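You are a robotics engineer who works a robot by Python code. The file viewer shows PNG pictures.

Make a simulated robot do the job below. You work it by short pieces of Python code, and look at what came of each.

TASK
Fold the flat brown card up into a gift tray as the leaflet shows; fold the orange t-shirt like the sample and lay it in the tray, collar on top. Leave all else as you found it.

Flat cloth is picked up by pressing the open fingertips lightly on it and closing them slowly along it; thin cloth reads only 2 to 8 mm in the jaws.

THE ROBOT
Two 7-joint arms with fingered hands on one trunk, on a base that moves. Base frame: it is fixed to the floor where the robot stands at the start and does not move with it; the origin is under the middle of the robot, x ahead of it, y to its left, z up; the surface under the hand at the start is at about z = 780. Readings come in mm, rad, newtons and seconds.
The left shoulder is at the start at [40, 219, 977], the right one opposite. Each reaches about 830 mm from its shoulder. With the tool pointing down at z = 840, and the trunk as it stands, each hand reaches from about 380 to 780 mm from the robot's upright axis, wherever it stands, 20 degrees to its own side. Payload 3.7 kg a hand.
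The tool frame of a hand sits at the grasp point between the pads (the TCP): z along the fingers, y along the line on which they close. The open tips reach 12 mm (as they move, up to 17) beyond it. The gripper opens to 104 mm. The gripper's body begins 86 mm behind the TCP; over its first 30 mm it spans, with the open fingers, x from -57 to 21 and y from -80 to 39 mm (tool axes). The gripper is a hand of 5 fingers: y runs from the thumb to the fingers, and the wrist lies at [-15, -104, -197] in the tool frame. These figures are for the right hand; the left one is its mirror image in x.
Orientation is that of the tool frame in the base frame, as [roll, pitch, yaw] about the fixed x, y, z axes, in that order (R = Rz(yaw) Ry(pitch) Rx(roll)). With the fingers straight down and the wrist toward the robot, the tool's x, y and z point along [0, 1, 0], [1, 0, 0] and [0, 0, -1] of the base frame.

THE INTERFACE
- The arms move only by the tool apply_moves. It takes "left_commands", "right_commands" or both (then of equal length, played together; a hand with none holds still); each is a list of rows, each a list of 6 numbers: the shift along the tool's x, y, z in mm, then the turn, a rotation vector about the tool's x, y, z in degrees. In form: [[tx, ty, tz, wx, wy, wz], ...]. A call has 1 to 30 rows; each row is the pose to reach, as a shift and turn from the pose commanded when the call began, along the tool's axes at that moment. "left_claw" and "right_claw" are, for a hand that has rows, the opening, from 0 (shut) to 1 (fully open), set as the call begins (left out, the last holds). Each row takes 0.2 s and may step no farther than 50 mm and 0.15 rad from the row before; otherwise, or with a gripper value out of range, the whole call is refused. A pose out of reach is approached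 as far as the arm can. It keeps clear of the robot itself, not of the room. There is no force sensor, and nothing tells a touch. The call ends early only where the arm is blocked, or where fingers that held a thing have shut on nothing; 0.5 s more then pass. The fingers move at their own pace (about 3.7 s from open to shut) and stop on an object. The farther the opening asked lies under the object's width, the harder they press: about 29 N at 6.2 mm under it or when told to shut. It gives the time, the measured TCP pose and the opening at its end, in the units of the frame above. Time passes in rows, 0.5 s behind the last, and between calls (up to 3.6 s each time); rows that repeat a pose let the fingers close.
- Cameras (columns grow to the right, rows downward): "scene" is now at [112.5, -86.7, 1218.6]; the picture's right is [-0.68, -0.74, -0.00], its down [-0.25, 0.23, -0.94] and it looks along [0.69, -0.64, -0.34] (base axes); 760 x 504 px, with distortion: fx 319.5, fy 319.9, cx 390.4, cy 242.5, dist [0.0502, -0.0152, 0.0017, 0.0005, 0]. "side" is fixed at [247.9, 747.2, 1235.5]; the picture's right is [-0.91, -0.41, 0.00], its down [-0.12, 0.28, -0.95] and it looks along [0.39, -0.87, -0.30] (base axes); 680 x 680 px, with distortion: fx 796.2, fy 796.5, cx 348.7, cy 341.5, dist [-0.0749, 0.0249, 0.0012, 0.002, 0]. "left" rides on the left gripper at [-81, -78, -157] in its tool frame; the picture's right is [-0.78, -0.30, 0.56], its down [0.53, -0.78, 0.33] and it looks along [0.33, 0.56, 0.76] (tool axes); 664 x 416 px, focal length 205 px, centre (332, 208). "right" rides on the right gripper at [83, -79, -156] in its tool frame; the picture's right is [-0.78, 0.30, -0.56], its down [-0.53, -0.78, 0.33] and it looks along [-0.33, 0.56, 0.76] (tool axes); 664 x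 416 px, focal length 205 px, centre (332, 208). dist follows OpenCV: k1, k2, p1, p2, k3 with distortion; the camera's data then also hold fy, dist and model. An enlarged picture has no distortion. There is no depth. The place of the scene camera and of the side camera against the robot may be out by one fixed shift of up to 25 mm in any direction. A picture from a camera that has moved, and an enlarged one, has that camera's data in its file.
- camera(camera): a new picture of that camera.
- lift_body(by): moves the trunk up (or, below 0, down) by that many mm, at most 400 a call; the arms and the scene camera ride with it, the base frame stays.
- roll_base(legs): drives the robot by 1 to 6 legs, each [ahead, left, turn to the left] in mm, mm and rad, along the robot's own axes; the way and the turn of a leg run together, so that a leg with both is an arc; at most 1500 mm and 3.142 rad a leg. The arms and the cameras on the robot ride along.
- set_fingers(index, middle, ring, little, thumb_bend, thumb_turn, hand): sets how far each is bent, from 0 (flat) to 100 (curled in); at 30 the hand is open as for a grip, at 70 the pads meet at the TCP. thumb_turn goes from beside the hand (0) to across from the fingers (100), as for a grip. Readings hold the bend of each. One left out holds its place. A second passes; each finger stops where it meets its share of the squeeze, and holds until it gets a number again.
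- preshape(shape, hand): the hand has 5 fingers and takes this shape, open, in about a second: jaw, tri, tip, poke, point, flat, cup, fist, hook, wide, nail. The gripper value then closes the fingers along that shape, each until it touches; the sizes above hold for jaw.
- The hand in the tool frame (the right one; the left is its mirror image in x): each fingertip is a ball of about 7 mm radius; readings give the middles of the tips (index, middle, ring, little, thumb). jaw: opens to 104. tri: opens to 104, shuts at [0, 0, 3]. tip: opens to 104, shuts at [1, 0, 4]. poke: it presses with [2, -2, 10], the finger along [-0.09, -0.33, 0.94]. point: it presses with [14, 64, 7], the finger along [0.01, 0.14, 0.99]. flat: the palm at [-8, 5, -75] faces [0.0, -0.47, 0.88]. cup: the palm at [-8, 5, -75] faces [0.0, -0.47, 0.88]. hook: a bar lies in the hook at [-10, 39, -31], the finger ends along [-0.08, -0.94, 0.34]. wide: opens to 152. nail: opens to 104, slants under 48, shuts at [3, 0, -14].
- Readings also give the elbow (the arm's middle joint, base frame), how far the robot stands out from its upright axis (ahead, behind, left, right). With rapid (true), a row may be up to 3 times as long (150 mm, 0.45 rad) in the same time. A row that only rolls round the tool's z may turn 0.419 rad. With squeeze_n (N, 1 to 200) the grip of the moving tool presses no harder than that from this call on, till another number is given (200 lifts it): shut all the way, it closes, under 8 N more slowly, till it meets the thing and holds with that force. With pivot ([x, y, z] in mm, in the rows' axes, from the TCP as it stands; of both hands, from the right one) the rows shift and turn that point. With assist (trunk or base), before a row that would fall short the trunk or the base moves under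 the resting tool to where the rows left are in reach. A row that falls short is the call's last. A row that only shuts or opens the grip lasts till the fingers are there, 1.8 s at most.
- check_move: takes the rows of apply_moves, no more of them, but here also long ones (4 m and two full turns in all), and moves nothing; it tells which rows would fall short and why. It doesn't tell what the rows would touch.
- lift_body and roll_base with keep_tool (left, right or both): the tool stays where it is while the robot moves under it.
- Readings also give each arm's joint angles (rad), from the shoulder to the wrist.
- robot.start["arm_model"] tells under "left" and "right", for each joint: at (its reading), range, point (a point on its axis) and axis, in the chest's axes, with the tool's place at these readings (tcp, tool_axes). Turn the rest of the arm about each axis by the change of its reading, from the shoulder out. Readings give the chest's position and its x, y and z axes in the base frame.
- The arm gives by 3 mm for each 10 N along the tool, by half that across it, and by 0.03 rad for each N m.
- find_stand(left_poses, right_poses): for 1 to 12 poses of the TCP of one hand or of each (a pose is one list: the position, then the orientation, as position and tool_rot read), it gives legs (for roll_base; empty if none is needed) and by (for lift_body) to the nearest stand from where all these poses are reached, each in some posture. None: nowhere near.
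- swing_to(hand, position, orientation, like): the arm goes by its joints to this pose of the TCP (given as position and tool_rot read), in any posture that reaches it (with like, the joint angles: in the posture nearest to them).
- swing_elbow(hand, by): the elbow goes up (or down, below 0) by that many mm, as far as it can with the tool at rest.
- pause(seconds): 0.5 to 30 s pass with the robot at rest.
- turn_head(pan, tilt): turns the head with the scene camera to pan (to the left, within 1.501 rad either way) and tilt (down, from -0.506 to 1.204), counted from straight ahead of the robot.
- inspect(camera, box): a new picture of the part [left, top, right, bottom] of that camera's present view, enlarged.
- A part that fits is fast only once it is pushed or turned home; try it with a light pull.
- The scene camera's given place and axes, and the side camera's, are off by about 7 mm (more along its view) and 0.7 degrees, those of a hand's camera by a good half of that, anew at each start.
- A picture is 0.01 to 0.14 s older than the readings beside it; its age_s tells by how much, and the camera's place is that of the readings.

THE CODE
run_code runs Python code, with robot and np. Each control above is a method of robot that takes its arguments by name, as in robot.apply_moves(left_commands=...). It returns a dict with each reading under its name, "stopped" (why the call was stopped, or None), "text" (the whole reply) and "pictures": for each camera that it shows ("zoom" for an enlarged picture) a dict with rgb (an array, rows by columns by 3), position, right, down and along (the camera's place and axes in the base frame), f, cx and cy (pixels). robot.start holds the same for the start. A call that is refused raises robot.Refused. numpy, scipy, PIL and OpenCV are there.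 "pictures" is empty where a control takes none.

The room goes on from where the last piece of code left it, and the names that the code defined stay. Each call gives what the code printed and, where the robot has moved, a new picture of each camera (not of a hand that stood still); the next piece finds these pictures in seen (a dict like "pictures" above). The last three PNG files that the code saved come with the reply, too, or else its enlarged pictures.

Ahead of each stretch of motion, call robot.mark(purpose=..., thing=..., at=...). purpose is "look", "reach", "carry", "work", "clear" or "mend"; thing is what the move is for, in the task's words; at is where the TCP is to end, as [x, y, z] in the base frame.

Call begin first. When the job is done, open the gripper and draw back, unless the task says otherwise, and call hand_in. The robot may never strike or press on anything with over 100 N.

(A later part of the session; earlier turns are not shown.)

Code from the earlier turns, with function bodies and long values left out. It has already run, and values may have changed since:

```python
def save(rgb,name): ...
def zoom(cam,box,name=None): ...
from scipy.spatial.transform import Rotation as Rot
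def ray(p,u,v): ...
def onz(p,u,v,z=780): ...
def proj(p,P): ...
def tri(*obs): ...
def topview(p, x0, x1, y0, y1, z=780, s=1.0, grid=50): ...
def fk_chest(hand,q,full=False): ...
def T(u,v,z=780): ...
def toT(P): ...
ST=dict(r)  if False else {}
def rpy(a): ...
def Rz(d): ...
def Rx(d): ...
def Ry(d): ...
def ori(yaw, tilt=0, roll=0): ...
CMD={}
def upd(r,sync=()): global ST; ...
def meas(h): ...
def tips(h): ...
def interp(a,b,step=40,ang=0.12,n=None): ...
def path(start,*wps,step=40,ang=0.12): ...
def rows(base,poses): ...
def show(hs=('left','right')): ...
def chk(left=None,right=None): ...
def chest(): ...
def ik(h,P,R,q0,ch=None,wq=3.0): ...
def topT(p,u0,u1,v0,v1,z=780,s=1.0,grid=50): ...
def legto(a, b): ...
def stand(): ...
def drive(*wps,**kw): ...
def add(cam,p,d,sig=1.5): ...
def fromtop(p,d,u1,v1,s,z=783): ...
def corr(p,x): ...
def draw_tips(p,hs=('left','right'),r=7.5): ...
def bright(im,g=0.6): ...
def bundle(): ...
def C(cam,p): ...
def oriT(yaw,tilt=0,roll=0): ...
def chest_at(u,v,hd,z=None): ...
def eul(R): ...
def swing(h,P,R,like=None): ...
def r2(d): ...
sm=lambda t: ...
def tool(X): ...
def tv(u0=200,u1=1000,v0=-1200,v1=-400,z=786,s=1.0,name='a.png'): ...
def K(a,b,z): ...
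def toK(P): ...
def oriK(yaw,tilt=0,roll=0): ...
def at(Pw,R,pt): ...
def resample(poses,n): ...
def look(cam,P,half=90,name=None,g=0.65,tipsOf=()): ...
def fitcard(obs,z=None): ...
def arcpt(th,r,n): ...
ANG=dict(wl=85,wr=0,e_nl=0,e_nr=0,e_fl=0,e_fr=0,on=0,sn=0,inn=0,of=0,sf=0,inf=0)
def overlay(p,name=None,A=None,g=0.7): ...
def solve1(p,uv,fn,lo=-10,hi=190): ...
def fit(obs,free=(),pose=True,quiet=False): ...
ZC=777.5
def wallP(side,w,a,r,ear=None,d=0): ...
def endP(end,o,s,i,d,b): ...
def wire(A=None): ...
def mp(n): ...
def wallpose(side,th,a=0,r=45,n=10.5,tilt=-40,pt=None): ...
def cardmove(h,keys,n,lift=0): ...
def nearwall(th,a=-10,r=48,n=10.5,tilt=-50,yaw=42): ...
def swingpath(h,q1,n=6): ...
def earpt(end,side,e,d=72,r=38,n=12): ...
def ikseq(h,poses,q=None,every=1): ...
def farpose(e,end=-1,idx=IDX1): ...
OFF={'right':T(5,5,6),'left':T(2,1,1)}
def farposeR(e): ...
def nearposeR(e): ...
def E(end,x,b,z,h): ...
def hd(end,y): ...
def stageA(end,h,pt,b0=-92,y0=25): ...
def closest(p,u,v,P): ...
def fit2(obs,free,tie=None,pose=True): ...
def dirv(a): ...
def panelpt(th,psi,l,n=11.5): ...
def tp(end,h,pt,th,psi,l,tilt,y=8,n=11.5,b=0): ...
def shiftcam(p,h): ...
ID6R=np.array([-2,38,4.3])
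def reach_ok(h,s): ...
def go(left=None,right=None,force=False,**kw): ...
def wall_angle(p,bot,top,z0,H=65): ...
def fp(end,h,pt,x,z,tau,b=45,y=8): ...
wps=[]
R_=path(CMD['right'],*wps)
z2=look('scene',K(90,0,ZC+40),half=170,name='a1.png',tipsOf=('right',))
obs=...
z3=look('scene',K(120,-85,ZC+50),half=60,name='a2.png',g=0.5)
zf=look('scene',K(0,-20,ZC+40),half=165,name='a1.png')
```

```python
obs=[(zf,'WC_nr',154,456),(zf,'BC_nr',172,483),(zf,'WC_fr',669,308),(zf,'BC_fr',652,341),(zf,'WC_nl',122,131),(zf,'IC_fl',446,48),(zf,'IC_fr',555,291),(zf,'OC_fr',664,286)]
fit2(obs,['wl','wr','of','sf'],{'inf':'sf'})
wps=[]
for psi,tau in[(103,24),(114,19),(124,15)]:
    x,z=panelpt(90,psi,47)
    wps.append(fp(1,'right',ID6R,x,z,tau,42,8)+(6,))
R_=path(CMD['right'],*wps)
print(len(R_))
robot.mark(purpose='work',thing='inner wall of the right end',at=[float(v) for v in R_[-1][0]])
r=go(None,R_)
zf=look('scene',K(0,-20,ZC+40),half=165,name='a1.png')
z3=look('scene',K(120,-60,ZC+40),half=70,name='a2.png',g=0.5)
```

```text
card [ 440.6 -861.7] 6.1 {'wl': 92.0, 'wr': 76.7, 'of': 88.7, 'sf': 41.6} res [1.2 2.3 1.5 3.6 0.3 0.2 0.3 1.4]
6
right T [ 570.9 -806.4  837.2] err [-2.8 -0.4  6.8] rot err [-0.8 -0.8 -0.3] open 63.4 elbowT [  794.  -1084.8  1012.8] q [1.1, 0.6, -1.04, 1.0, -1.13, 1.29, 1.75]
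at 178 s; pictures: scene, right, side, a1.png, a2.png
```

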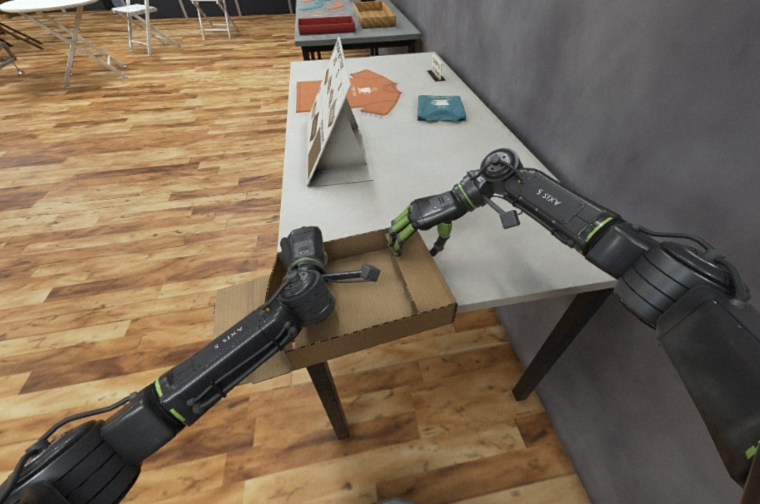

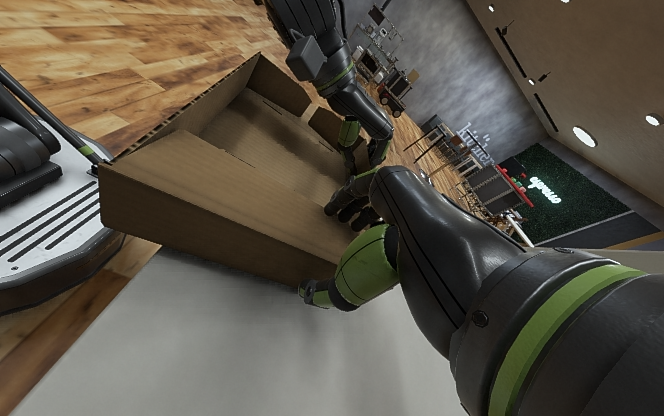

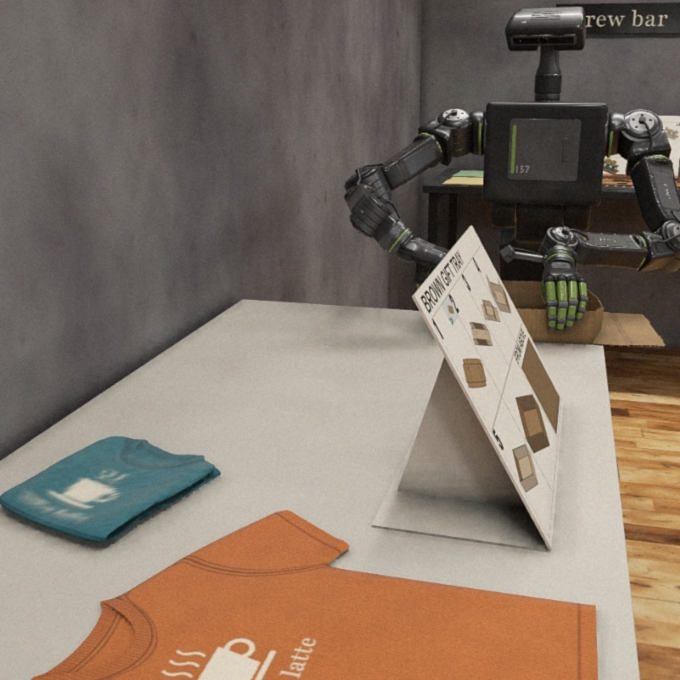

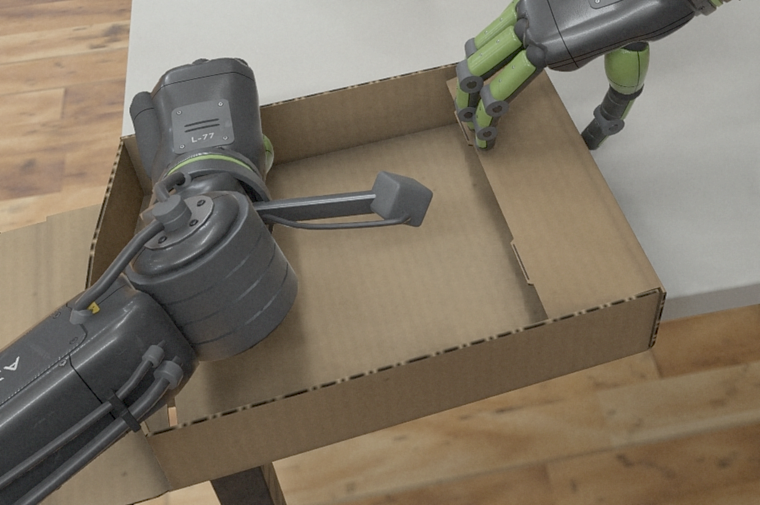

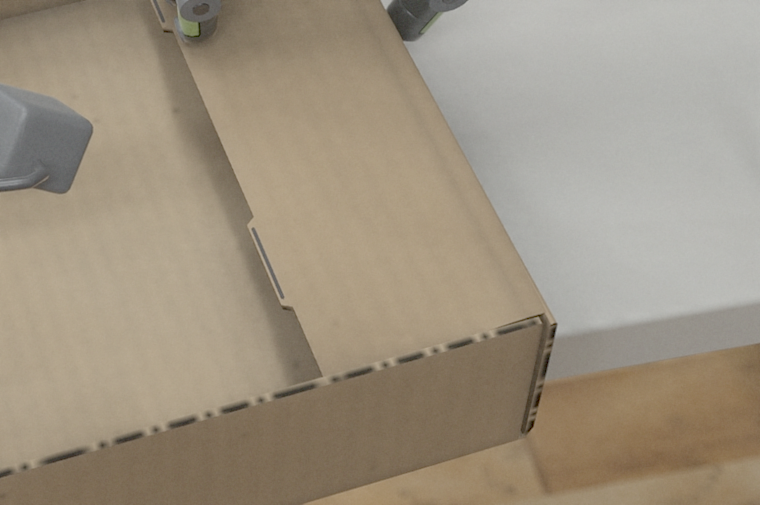

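```python
obs=[(zf,'WC_nr',148,434),(zf,'BC_nr',171,489),(zf,'WC_fr',660,290),(zf,'BC_fr',648,349),(zf,'WC_nl',121,137),(zf,'IC_fl',446,81),(zf,'TB_fr',519,264),(zf,'OC_fr',666,293)]
fit2(obs,['wl','wr','of','sf'],{'inf':'sf'})
overlay(zf,'a1.png')
print([np.round(toK(p-OFF['right'])-[148,0,ZC],0) for p in tips('right')])
print(np.round(ST['right_fingertips'],1))
z4=look('right',K(110,-40,ZC+50),half=110,name='a2.png',g=0.5)
z5=look('left',K(140,60,ZC+30),half=50,name='a3.png',g=0.45)
print(meas('left')[0]-CMD['left'][0])
```

```text
card [ 440.7 -861.2] 6.0 {'wl': 92.2, 'wr': 90.6, 'of': 89.6, 'sf': 53.2} res [0.7 1.9 0.3 1.8 0.1 0.6 1.5 2.7]
[array([-57.,  34.,  61.]), array([-56.,  50.,  62.]), array([-49.,  68.,  64.]), array([-48.,  80.,  77.]), array([19., 30., 40.])]
[[  5.6  39.2   3.6]
 [-10.9  41.    2.9]
 [-29.   37.4   0.5]
 [-41.5  40.8 -11.9]
 [  0.  -39.1   3.4]]
[-1.2 -1.5  1.6]
at 178 s; pictures: a1.png, a2.png, a3.png
```

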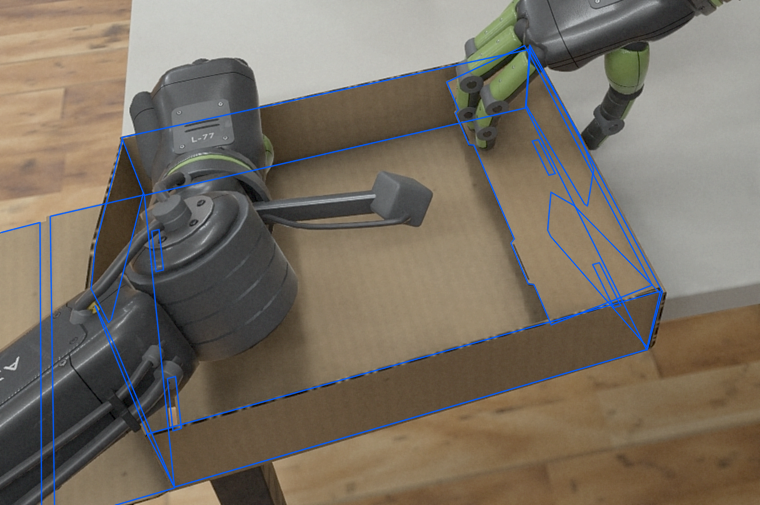

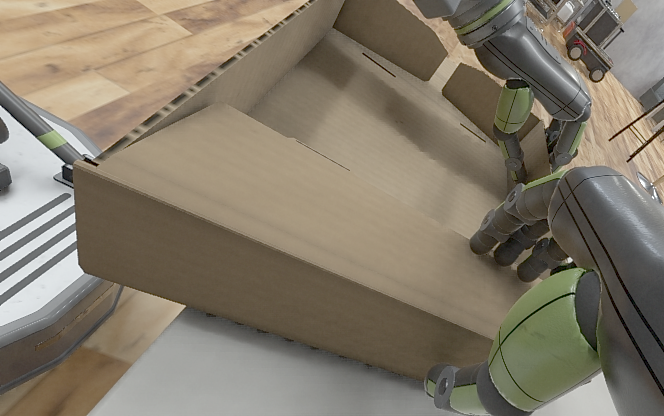

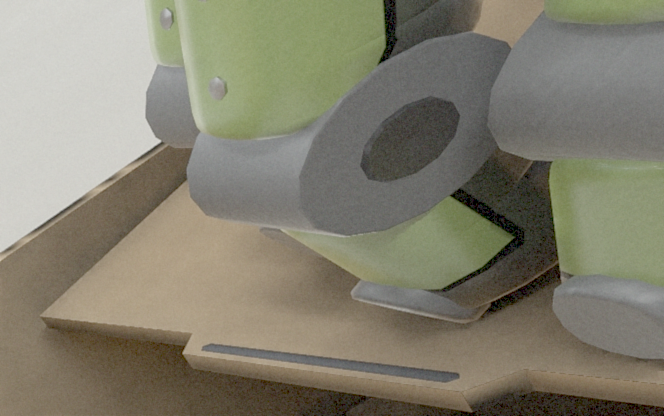

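```python
pl=C('left',robot.camera(camera='left')['pictures']['left'])
print(toK(pl['position'])-[0,0,ZC])
save(bright(pl['rgb'],0.45),'a1.png')
print(proj(pl,np.array([K(148,113,ZC),K(148,0,ZC),K(120,-20,ZC),K(148,-113,ZC)])))
z5=C('left',zoom('left',[498,150,664,416]));save(bright(z5['rgb'],0.4),'a2.png')
```

```text
[ 11.8 -39.5 127.5]
[[ 613.9  124.1]
 [1340.3  188.4]
 [1498.3  356.4]
 [-280.2   44.9]]
at 178 s; pictures: a1.png, a2.png
```

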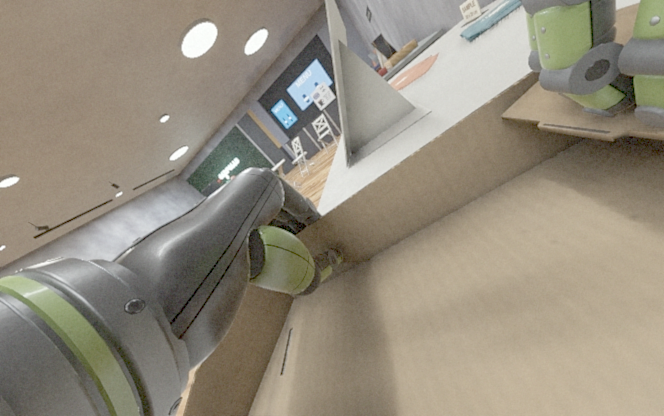

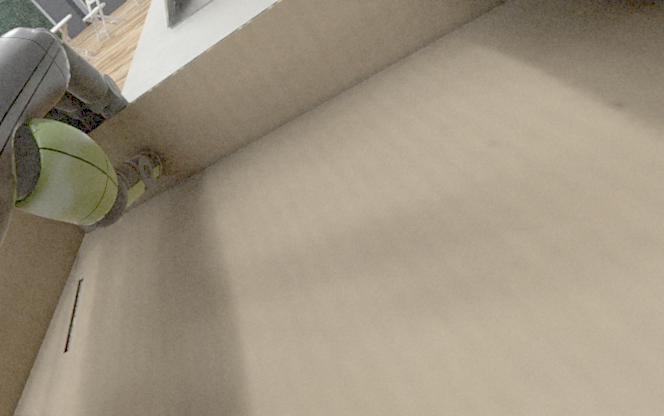

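```python
wps=[]
for psi,tau in[(132,14)]:
    x,z=panelpt(90,psi,47)
    wps.append(fp(1,'right',ID6R,x,z,tau,42,8)+(3,))
R_=path(CMD['right'],*wps)
print(len(R_))
robot.mark(purpose='work',thing='inner wall of the right end',at=[float(v) for v in R_[-1][0]])
r=go(None,R_)
zf=look('scene',K(0,-20,ZC+40),half=165,name='a1.png')
overlay(zf,'a2.png')
print([np.round(toK(p-OFF['right'])-[148,0,ZC],0) for p in tips('right')])
print(np.round(ST['right_fingertips'],1))
```

```text
3
right T [ 570.8 -806.   836.6] err [-5.8 -0.6 12.2] rot err [-1.9 -0.8 -0.8] open 63.0 elbowT [  792.  -1083.4  1012.9] q [1.1, 0.59, -1.04, 0.98, -1.13, 1.3, 1.74]
[array([-56.,  34.,  60.]), array([-56.,  51.,  62.]), array([-50.,  68.,  63.]), array([-48.,  80.,  76.]), array([19., 30., 39.])]
[[  5.8  38.1   3.9]
 [-10.9  41.    2.9]
 [-29.   37.4   0.5]
 [-41.5  40.8 -11.9]
 [  0.  -39.1   3.4]]
at 179 s; pictures: scene, side, a1.png, a2.png
```

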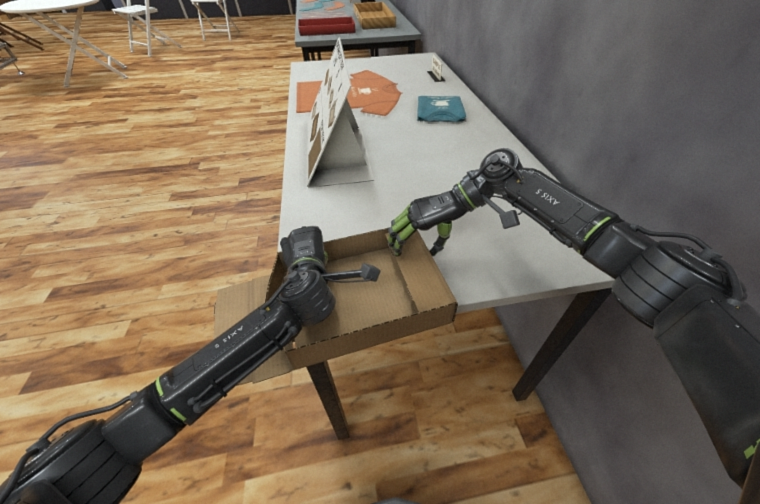

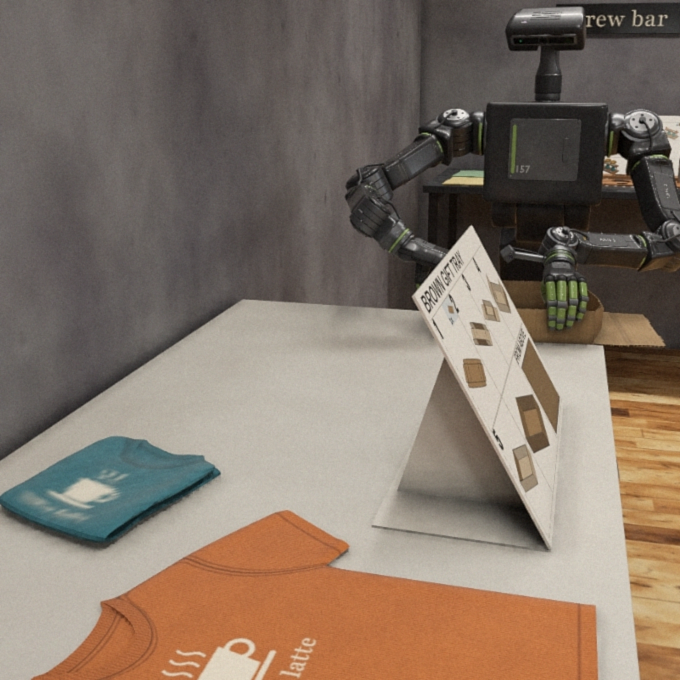

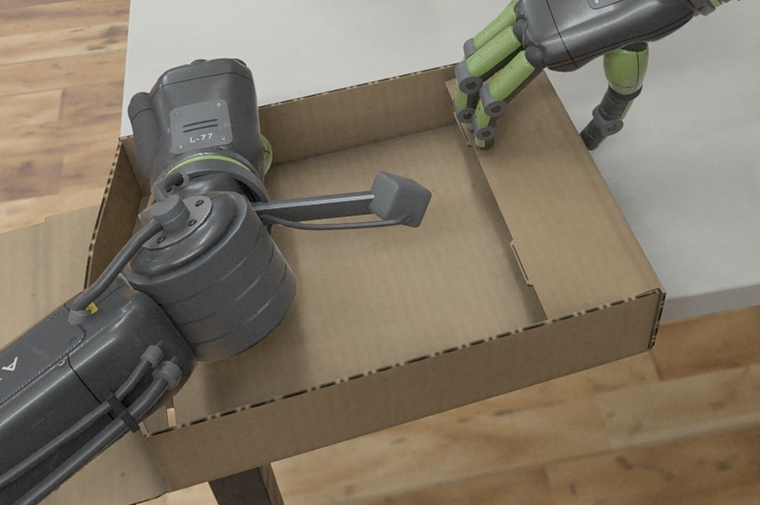

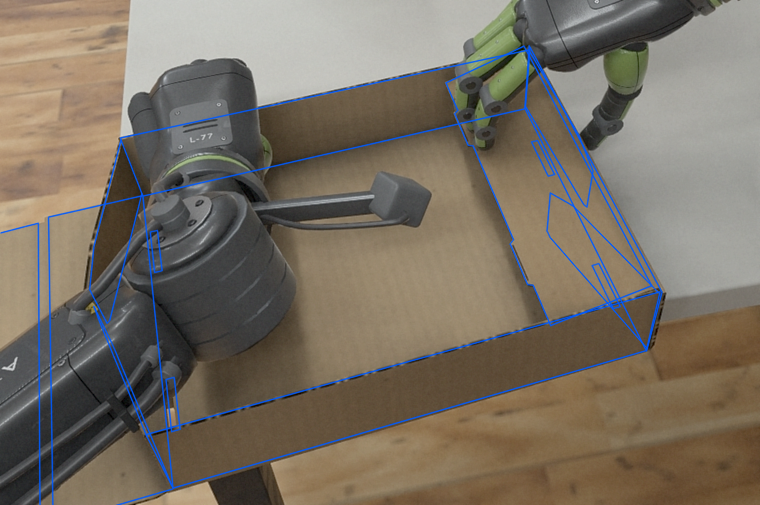

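```python
wps=[]
for psi,tau in[(112,17),(100,19),(90,21)]:
    x,z=panelpt(90,psi,47)
    wps.append(fp(1,'right',ID6R,x,z,tau,42,8)+(12,))
R_=path(CMD['right'],*wps)
print(len(R_))
robot.mark(purpose='mend',thing='inner wall of the right end',at=[float(v) for v in R_[-1][0]])
r=go(None,R_)
zf=look('scene',K(0,-20,ZC+40),half=165,name='a1.png')
z3=look('scene',K(120,-85,ZC+50),half=60,name='a2.png',g=0.5)
z4=look('right',K(130,-95,ZC+50),half=70,name='a3.png',g=0.5)
print([np.round(toK(p-OFF['right'])-[148,0,ZC],0) for p in tips('right')])
```

```text
4
STOPPED stopped in row 4 (right hand): the held thing left the tool; the commanded pose is now the measured one
clock: 180.4
left_position: [483.3, -686.8, 813.8]
left_tool_rot: [2.597, -0.001, -2.9]
left_opening: 3.4
left_shape: jaw
left_bend: [71.0, 71.0, 71.0, 68.0, 66.0, 100.0]
left_fingertips: [[-6.0, 4.8, 3.3], [11.2, 3.2, 2.6], [27.4, 6.7, -2.0], [43.4, 12.5, -11.9], [-1.1, -9.3, 0.7]]
left_joint angles: [0.756, 0.283, -1.1, 1.553, -0.316, -1.187, 1.265]
left_elbow: [301.8, -1080.0, 908.9]
right_position: [697.6, -700.2, 853.3]
right_tool_rot: [2.789, 0.002, -1.441]
right_opening: 60.9
right_shape: jaw
right_bend: [46.0, 47.0, 46.0, 46.0, 47.0, 99.0]
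right_fingertips: [[5.8, 38.1, 3.9], [-11.1, 3
right T [ 572.5 -805.7  853.3] err [0. 0. 0.] rot err [0. 0. 0.] open 60.9 elbowT [  797.5 -1086.6  1013.1] q [1.09, 0.61, -1.0, 0.98, -1.07, 1.32, 1.74]
[array([-53.,  34.,  79.]), array([-50.,  51.,  79.]), array([-47.,  68.,  82.]), array([-44.,  81.,  95.]), array([20., 30., 53.])]
at 180 s; pictures: scene, right, side, a1.png, a2.png, a3.png
```

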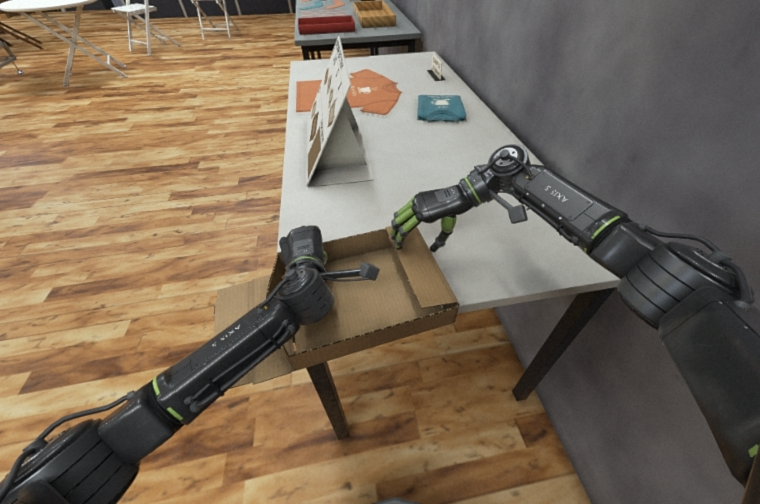

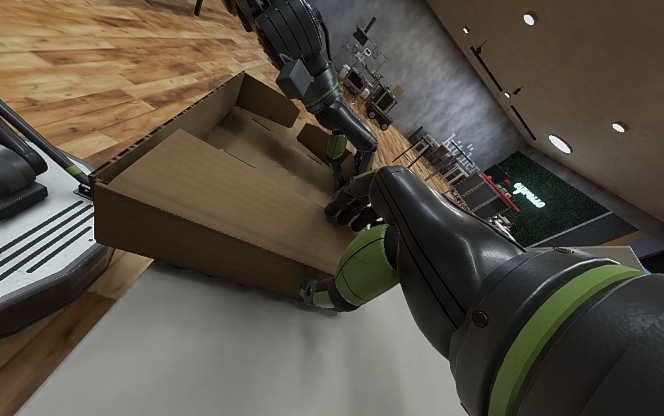

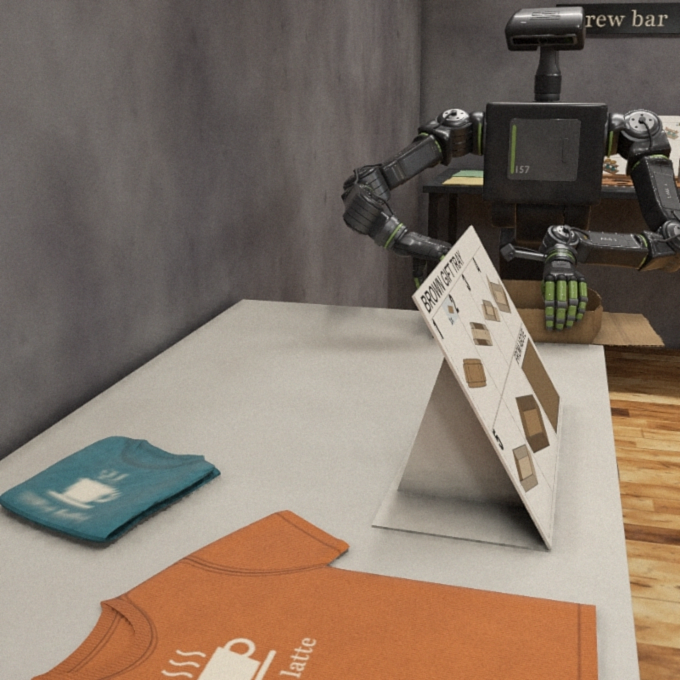

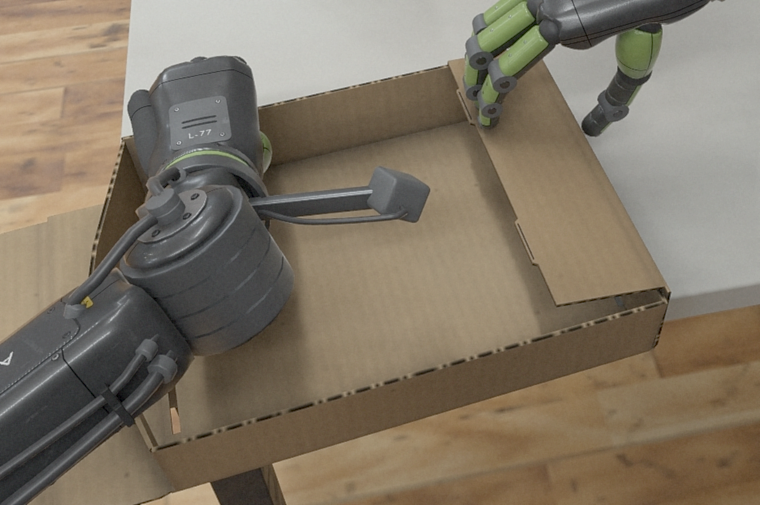

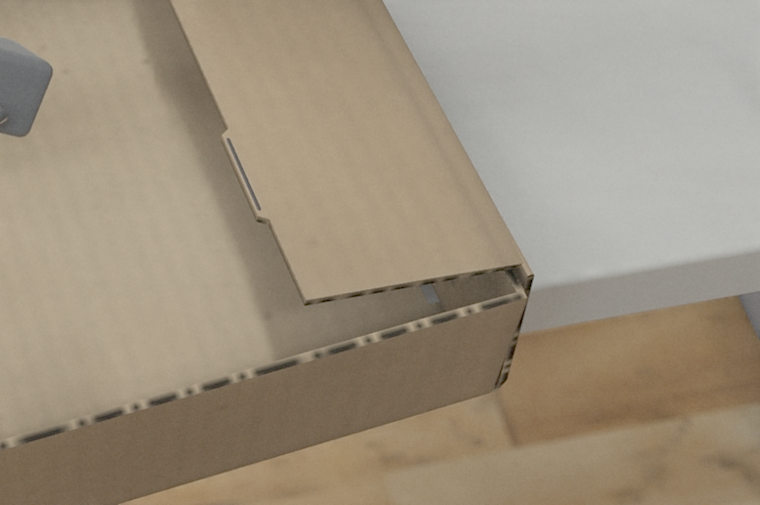

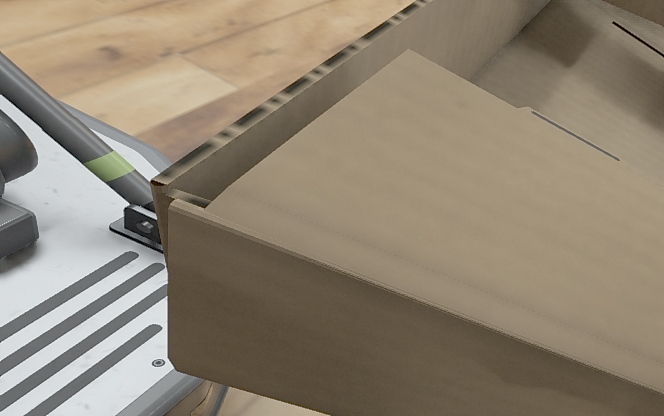

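```python
CMD['right']=meas('right')
obs=[(zf,'WC_nr',153,450),(zf,'BC_nr',172,489),(zf,'WC_fr',666,301),(zf,'BC_fr',653,348),(zf,'WC_nl',123,139),(zf,'IC_fl',448,62),(zf,'IC_fr',556,305),(zf,'OC_fr',669,291)]
fit2(obs,['wl','wr','of','sf'],{'inf':'sf'})
wps=[]
for psi,tau in[(103,19),(116,17),(128,15)]:
    x,z=panelpt(90,psi,47)
    wps.append(fp(1,'right',ID6R,x,z,tau,42,8)+(7,))
R_=path(CMD['right'],*wps)
print(len(R_))
robot.mark(purpose='work',thing='inner wall of the right end',at=[float(v) for v in R_[-1][0]])
r=go(None,R_)
zf=look('scene',K(0,-20,ZC+40),half=165,name='a1.png')
print([np.round(toK(p-OFF['right'])-[148,0,ZC],0) for p in tips('right')])
```

```text
card [ 442.2 -860.3] 6.1 {'wl': 94.2, 'wr': 83.1, 'of': 87.5, 'sf': 46.1} res [1.2 2.8 1.6 2.6 0.2 0.1 0.3 1.5]
6
right T [ 575.4 -804.6  828.5] err [-1.1 -0.3  1.5] rot err [-0.1  0.1 -0.3] open 62.2 elbowT [  790.4 -1082.3  1012.9] q [1.1, 0.58, -1.05, 0.95, -1.13, 1.31, 1.73]
[array([-53.,  34.,  51.]), array([-52.,  51.,  52.]), array([-46.,  68.,  54.]), array([-45.,  81.,  67.]), array([21., 29., 32.])]
at 182 s; pictures: scene, right, side, a1.png
```

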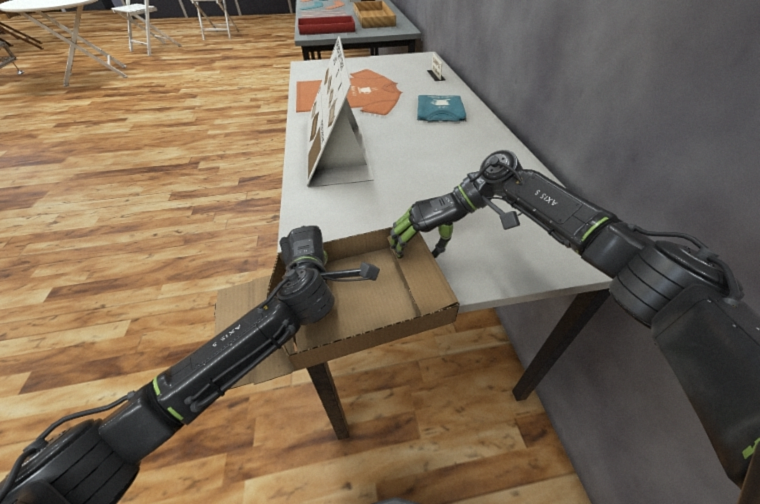

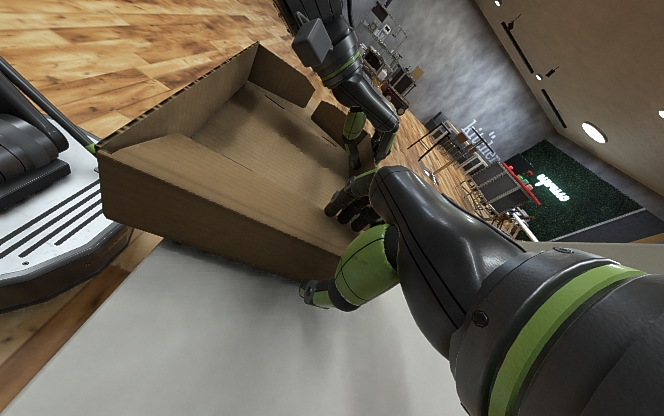

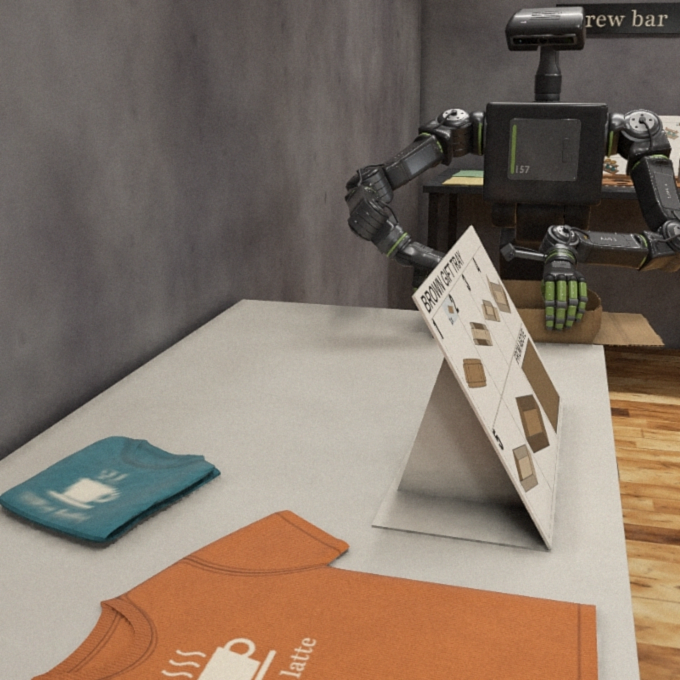

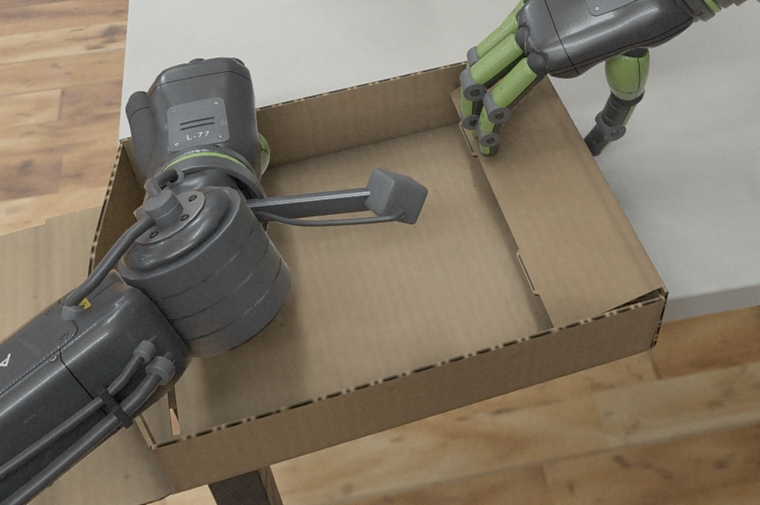

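```python
def tc(end,h,x,z,tau,b,y): return (E(end,x,b,z,h),oriK(hd(end,y),-tau))
p0=toK(CMD['right'][0]-OFF['right'])-[148,0,ZC];print(p0)
rows=[(-16,43,13,8),(-16,41,11,7.5),(-16,39,9,7),(-15.5,37,7,6.5),(-14,35,5,6),(-11.5,32.5,4,5.5),(-9,30,3,5),(-6.5,28,2,4.5),(-4.5,26.5,1,4),(-3,26,0,4),(-3,26,0,4),(-3,26,0,4),(-3,26,0,4)]
R_=[tc(1,'right',x,z,t,p0[1],y) for x,z,t,y in rows]
robot.mark(purpose='work',thing='inner wall of the right end',at=[float(v) for v in R_[-1][0]])
r=go(None,R_,rc=0.0,squeeze_n=200)
zf=look('scene',K(0,-20,ZC+40),half=165,name='a1.png')
z3=look('scene',K(135,-30,ZC+30),half=80,name='a2.png',g=0.5)
print([np.round(toK(p-OFF['right'])-[148,0,ZC],0) for p in tips('right')])
print(r['text'][:300])
```

```text
[-13.2  34.8  43.5]
Traceback (most recent call last):
  File "code112", line 6, in <module>
    r=go(None,R_,rc=0.0,squeeze_n=200)
  File "code92", line 13, in go
    if s and not reach_ok(h,s): raise RuntimeError('not in reach; nothing moved')
                 ~~~~~~~~^^^^^
  File "code92", line 6, in reach_ok
    txt=robot.check_move(**{h+'_commands':rows(CMD[h],t)})['text']
                                          ~~~~^^^^^^^^^^
TypeError: 'list' object is not callable
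at 182 s; pictures: none, as the robot has not moved
```

```python
def rows(base,poses):
    P0,R0_=base
    return [[round(float(x),3) for x in np.r_[R0_.T@(P-P0),np.degrees(Rot.from_matrix(R0_.T@R).as_rotvec())]] for P,R in poses]
ks=[(-14,42,13,8),(-15,40.5,11,7.5),(-15.5,39,9,7),(-15.5,37,7,6.5),(-14,35,5,6),(-11.5,32.5,4,5.5),(-9,30,3,5),(-6.5,28,2,4.5),(-4.5,26.5,1,4),(-3,26,0,4),(-3,26,0,4),(-3,26,0,4),(-3,26,0,4)]
R_=[tc(1,'right',x,z,t,35,y) for x,z,t,y in ks]
robot.mark(purpose='work',thing='inner wall of the right end',at=[float(v) for v in R_[-1][0]])
r=go(None,R_,rc=0.0,squeeze_n=200)
zf=look('scene',K(0,-20,ZC+40),half=165,name='a1.png')
z3=look('scene',K(135,-30,ZC+30),half=80,name='a2.png',g=0.5)
print([np.round(toK(p-OFF['right'])-[148,0,ZC],0) for p in tips('right')])
print(r['text'][:300])
```

```text
right T [ 584.8 -803.   809.5] err [-1.8 -0.   0. ] rot err [ 0.1 -0.1  0. ] open 42.4 elbowT [  775.8 -1066.7  1029.9] q [1.19, 0.54, -1.19, 0.95, -1.32, 1.34, 1.81]
[array([-37.,  32.,  22.]), array([-38.,  49.,  22.]), array([-35.,  65.,  26.]), array([-31.,  79.,  38.]), array([14., 32., 23.])]
clock: 184.9
left_position: [484.5, -687.0, 813.8]
left_tool_rot: [2.597, -0.001, -2.903]
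left_opening: 3.8
left_shape: jaw
left_bend: [71.0, 71.0, 71.0, 69.0, 66.0, 100.0]
left_fingertips: [[-4.7, 4.6, 3.5], [11.2, 3.2, 2.6], [27.4, 6.7, -2.0], [42.2, 11.1, -11.9], [-0.4, -8.7, 1.5]]
left_joint ang
at 185 s; pictures: scene, right, side, a1.png, a2.png
```

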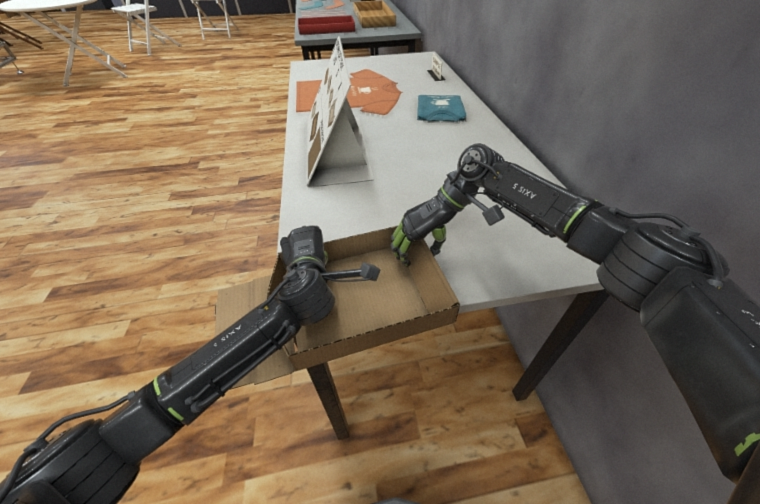

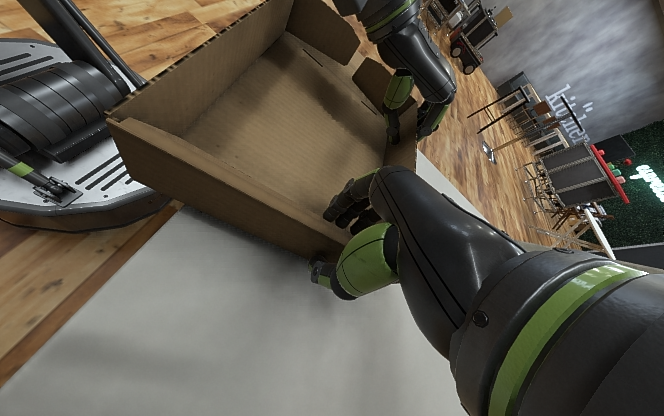

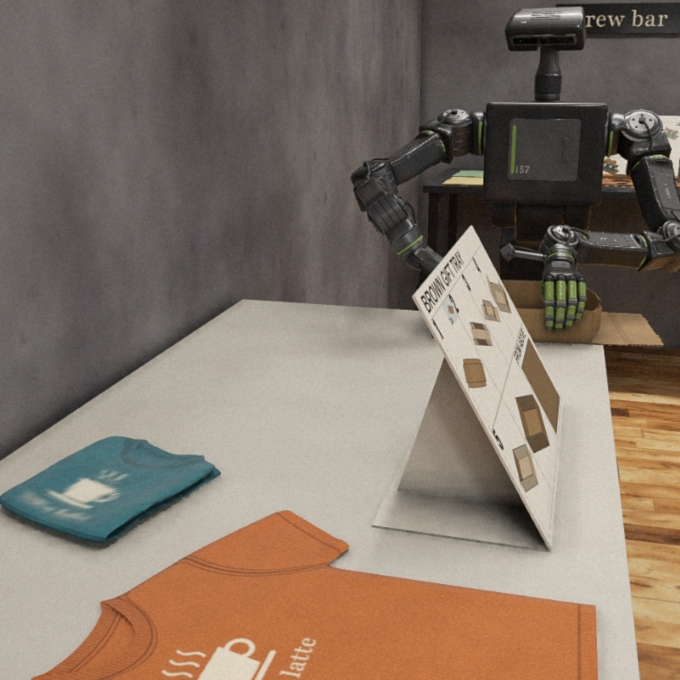

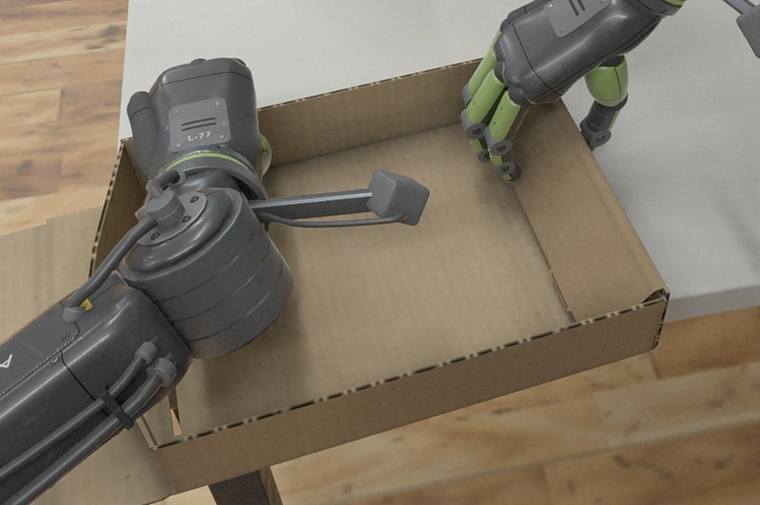

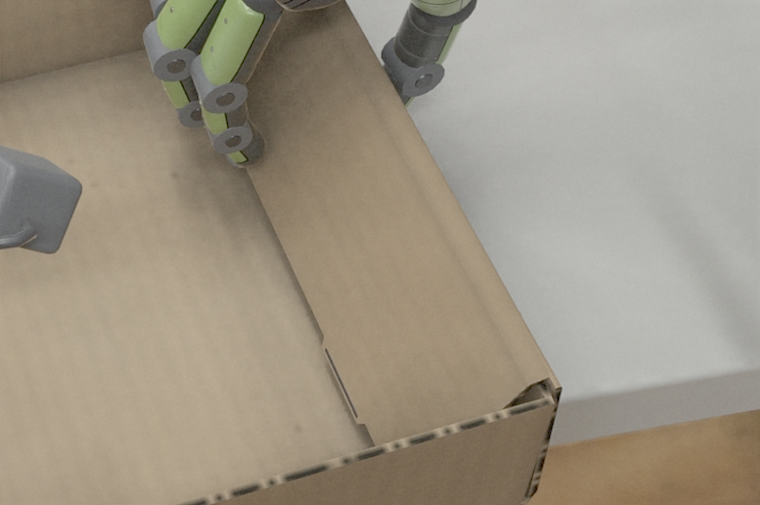

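```python
r=robot.camera(camera='scene');print({k:r[k] for k in r if k.startswith('right') or k=='clock'})
obs=[(zf,'WC_nr',153,448),(zf,'BC_nr',173,493),(zf,'WC_fr',665,299),(zf,'BC_fr',654,349),(zf,'WC_nl',121,141),(z3,'TB_fr',340,386),(z3,'OC_fr',560,390),(z3,'WC_fr',553,400)]
fit2(obs,['wl','wr','of','sf'],{'inf':'sf'})
overlay(z3,'a1.png',g=0.5)
pl=C('left',robot.camera(camera='left')['pictures']['left'])
z5=C('left',zoom('left',[498,70,664,200]));save(bright(z5['rgb'],0.5),'a2.png')
z4=look('right',K(140,-100,ZC+50),half=45,name='a3.png',g=0.5)
```

```text
{}
card [ 443.5 -862.7] 6.3 {'wl': 92.5, 'wr': 86.8, 'of': 88.3, 'sf': 74.0} res [1.3 2.6 1.  4.  0.2 2.  1.2 0.5]
at 185 s; pictures: a1.png, a2.png, a3.png
```

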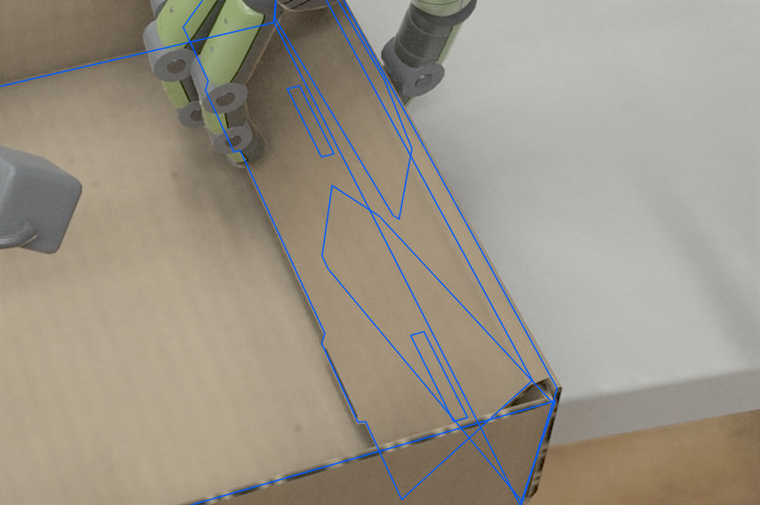

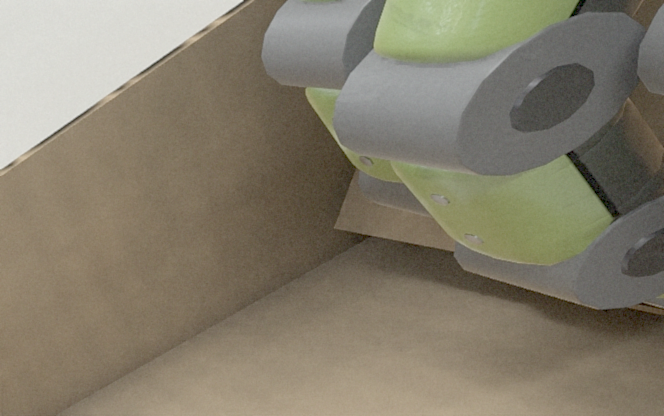

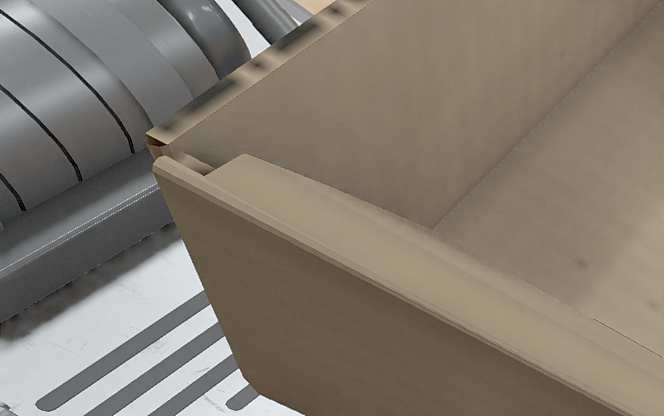

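```python
P0,R0_=CMD['right']
dK=K(1,0,0)-K(0,0,0)
R_=[(P0+dK*s,R0_) for s in [1,2,3,4,5,5,5,5]]
robot.mark(purpose='work',thing='inner wall of the right end',at=[float(v) for v in R_[-1][0]])
r=go(None,R_,rc=0.0)
z3=look('scene',K(135,-10,ZC+30),half=100,name='a2.png',g=0.5)
print([np.round(toK(p-OFF['right'])-[148,0,ZC],0) for p in tips('right')],ST['right_bend'],ST['right_fingertips'])
print([l for l in r['text'].split('\n') if not l.startswith(('left_','right_'))])
```

```text
right T [ 589.8 -802.7  809.1] err [-1.8 -0.2 -0.4] rot err [0.1 0.  0. ] open 40.5 elbowT [  776.7 -1066.9  1030.1] q [1.19, 0.54, -1.19, 0.94, -1.31, 1.34, 1.8]
[array([-33.,  34.,  22.]), array([-33.,  51.,  22.]), array([-30.,  67.,  26.]), array([-27.,  81.,  37.]), array([17., 35., 23.])] [52.0, 50.0, 51.0, 55.0, 60.0, 100.0] [[5.9, 31.5, 4.0], [-11.2, 33.4, 3.2], [-27.6, 31.7, -0.1], [-41.9, 29.2, -11.5], [0.5, -17.6, 2.2]]
['clock: 186.6', "right joints allow a turn about the tool's z of: [0.873, -0.524]", 'trunk travel left (down, up): [-365.0, 106.0]', 'robot x, y, heading: [635.9, -1287.3, 1.747]', 'stands out: [640.0, 360.0, 360.0, 440.0]', 'chest position: [632.9, -1283.2, 1127.5]', 'chest axes: [[-0.1704, 0.9854, -0.0025], [-0.9854, -0.1704, 0.0006], [0.0002, 0.0025, 1.0]]', 'head pan, tilt: [-0.199, 0.798]']
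at 187 s; pictures: scene, right, side, a2.png
```

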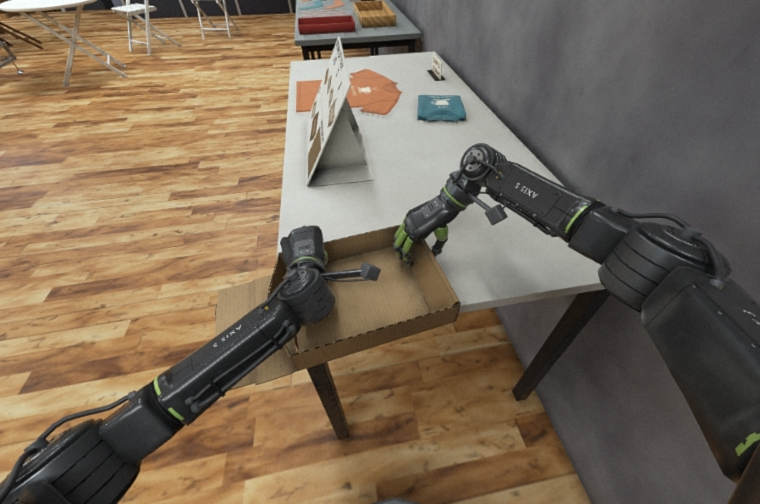

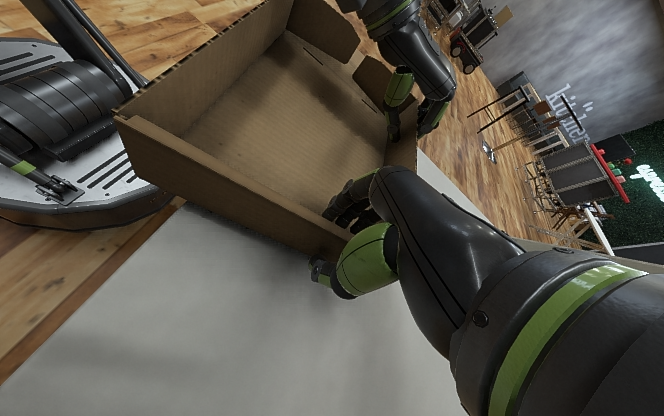

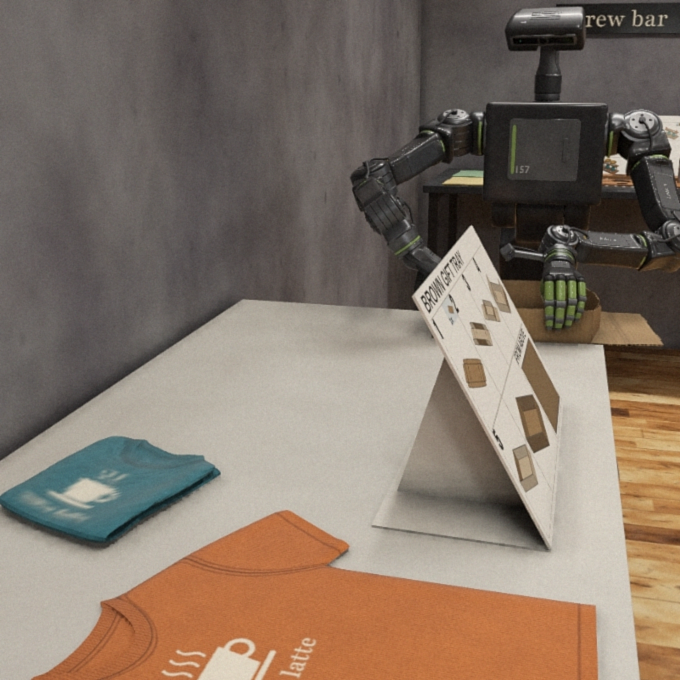

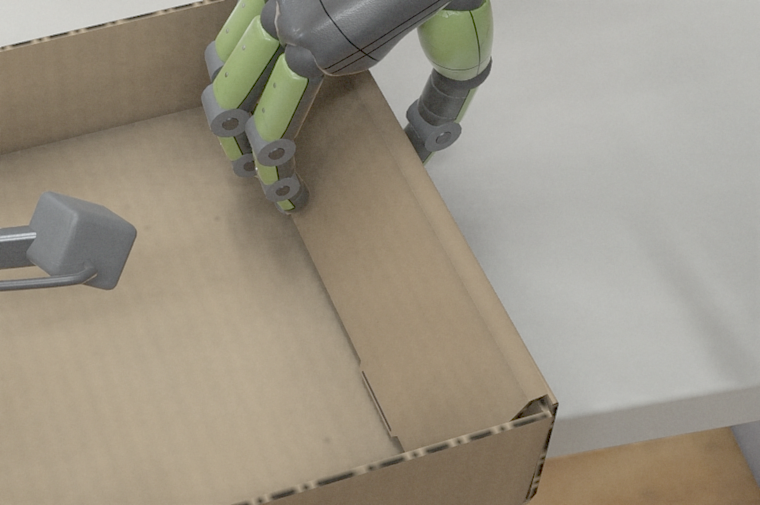

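```python
robot.mark(purpose='work',thing='inner wall of the right end',at=[float(v) for v in CMD['right'][0]])
r=upd(robot.set_fingers(index=72,middle=72,ring=72,little=66,hand='right'))
show()
print([np.round(toK(p-OFF['right'])-[148,0,ZC],0) for p in tips('right')],ST['right_bend'],ST['right_fingertips'])
print([l for l in r['text'].split('\n') if not l.startswith(('left_','right_'))][:3])
z3=look('scene',K(135,-10,ZC+30),half=100,name='a2.png',g=0.5)
z5=C('left',zoom('left',[498,70,664,200]));save(bright(z5['rgb'],0.5),'a1.png')
```

```text
left T [ 368.1 -757.9  814.8] err [ 3.3 -2.4  3.3] rot err [ 1.6 -0.4  0.7] open 4.0 elbowT [  122.6 -1115.5   908.8] q [0.76, 0.28, -1.1, 1.56, -0.32, -1.19, 1.27]
right T [ 587.9 -803.2  809.1] err [-3.7 -0.8 -0.4] rot err [ 0.2  0.1 -0.8] open 22.9 elbowT [  774.  -1065.4  1030.9] q [1.19, 0.53, -1.19, 0.94, -1.31, 1.35, 1.78]
[array([-21.,  32.,  21.]), array([-23.,  50.,  20.]), array([-18.,  68.,  25.]), array([-13.,  77.,  39.]), array([16., 34., 24.])] [60.0, 58.0, 62.0, 69.0, 59.0, 100.0] [[5.7, 17.5, 4.8], [-11.8, 20.6, 5.2], [-30.7, 16.8, 0.4], [-39.6, 12.2, -13.3], [1.3, -18.9, 1.7]]
['clock: 188.0', 'trunk travel left (down, up): [-365.0, 106.0]', 'robot x, y, heading: [635.9, -1287.3, 1.747]']
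at 188 s; pictures: scene, right, side, a2.png, a1.png
```

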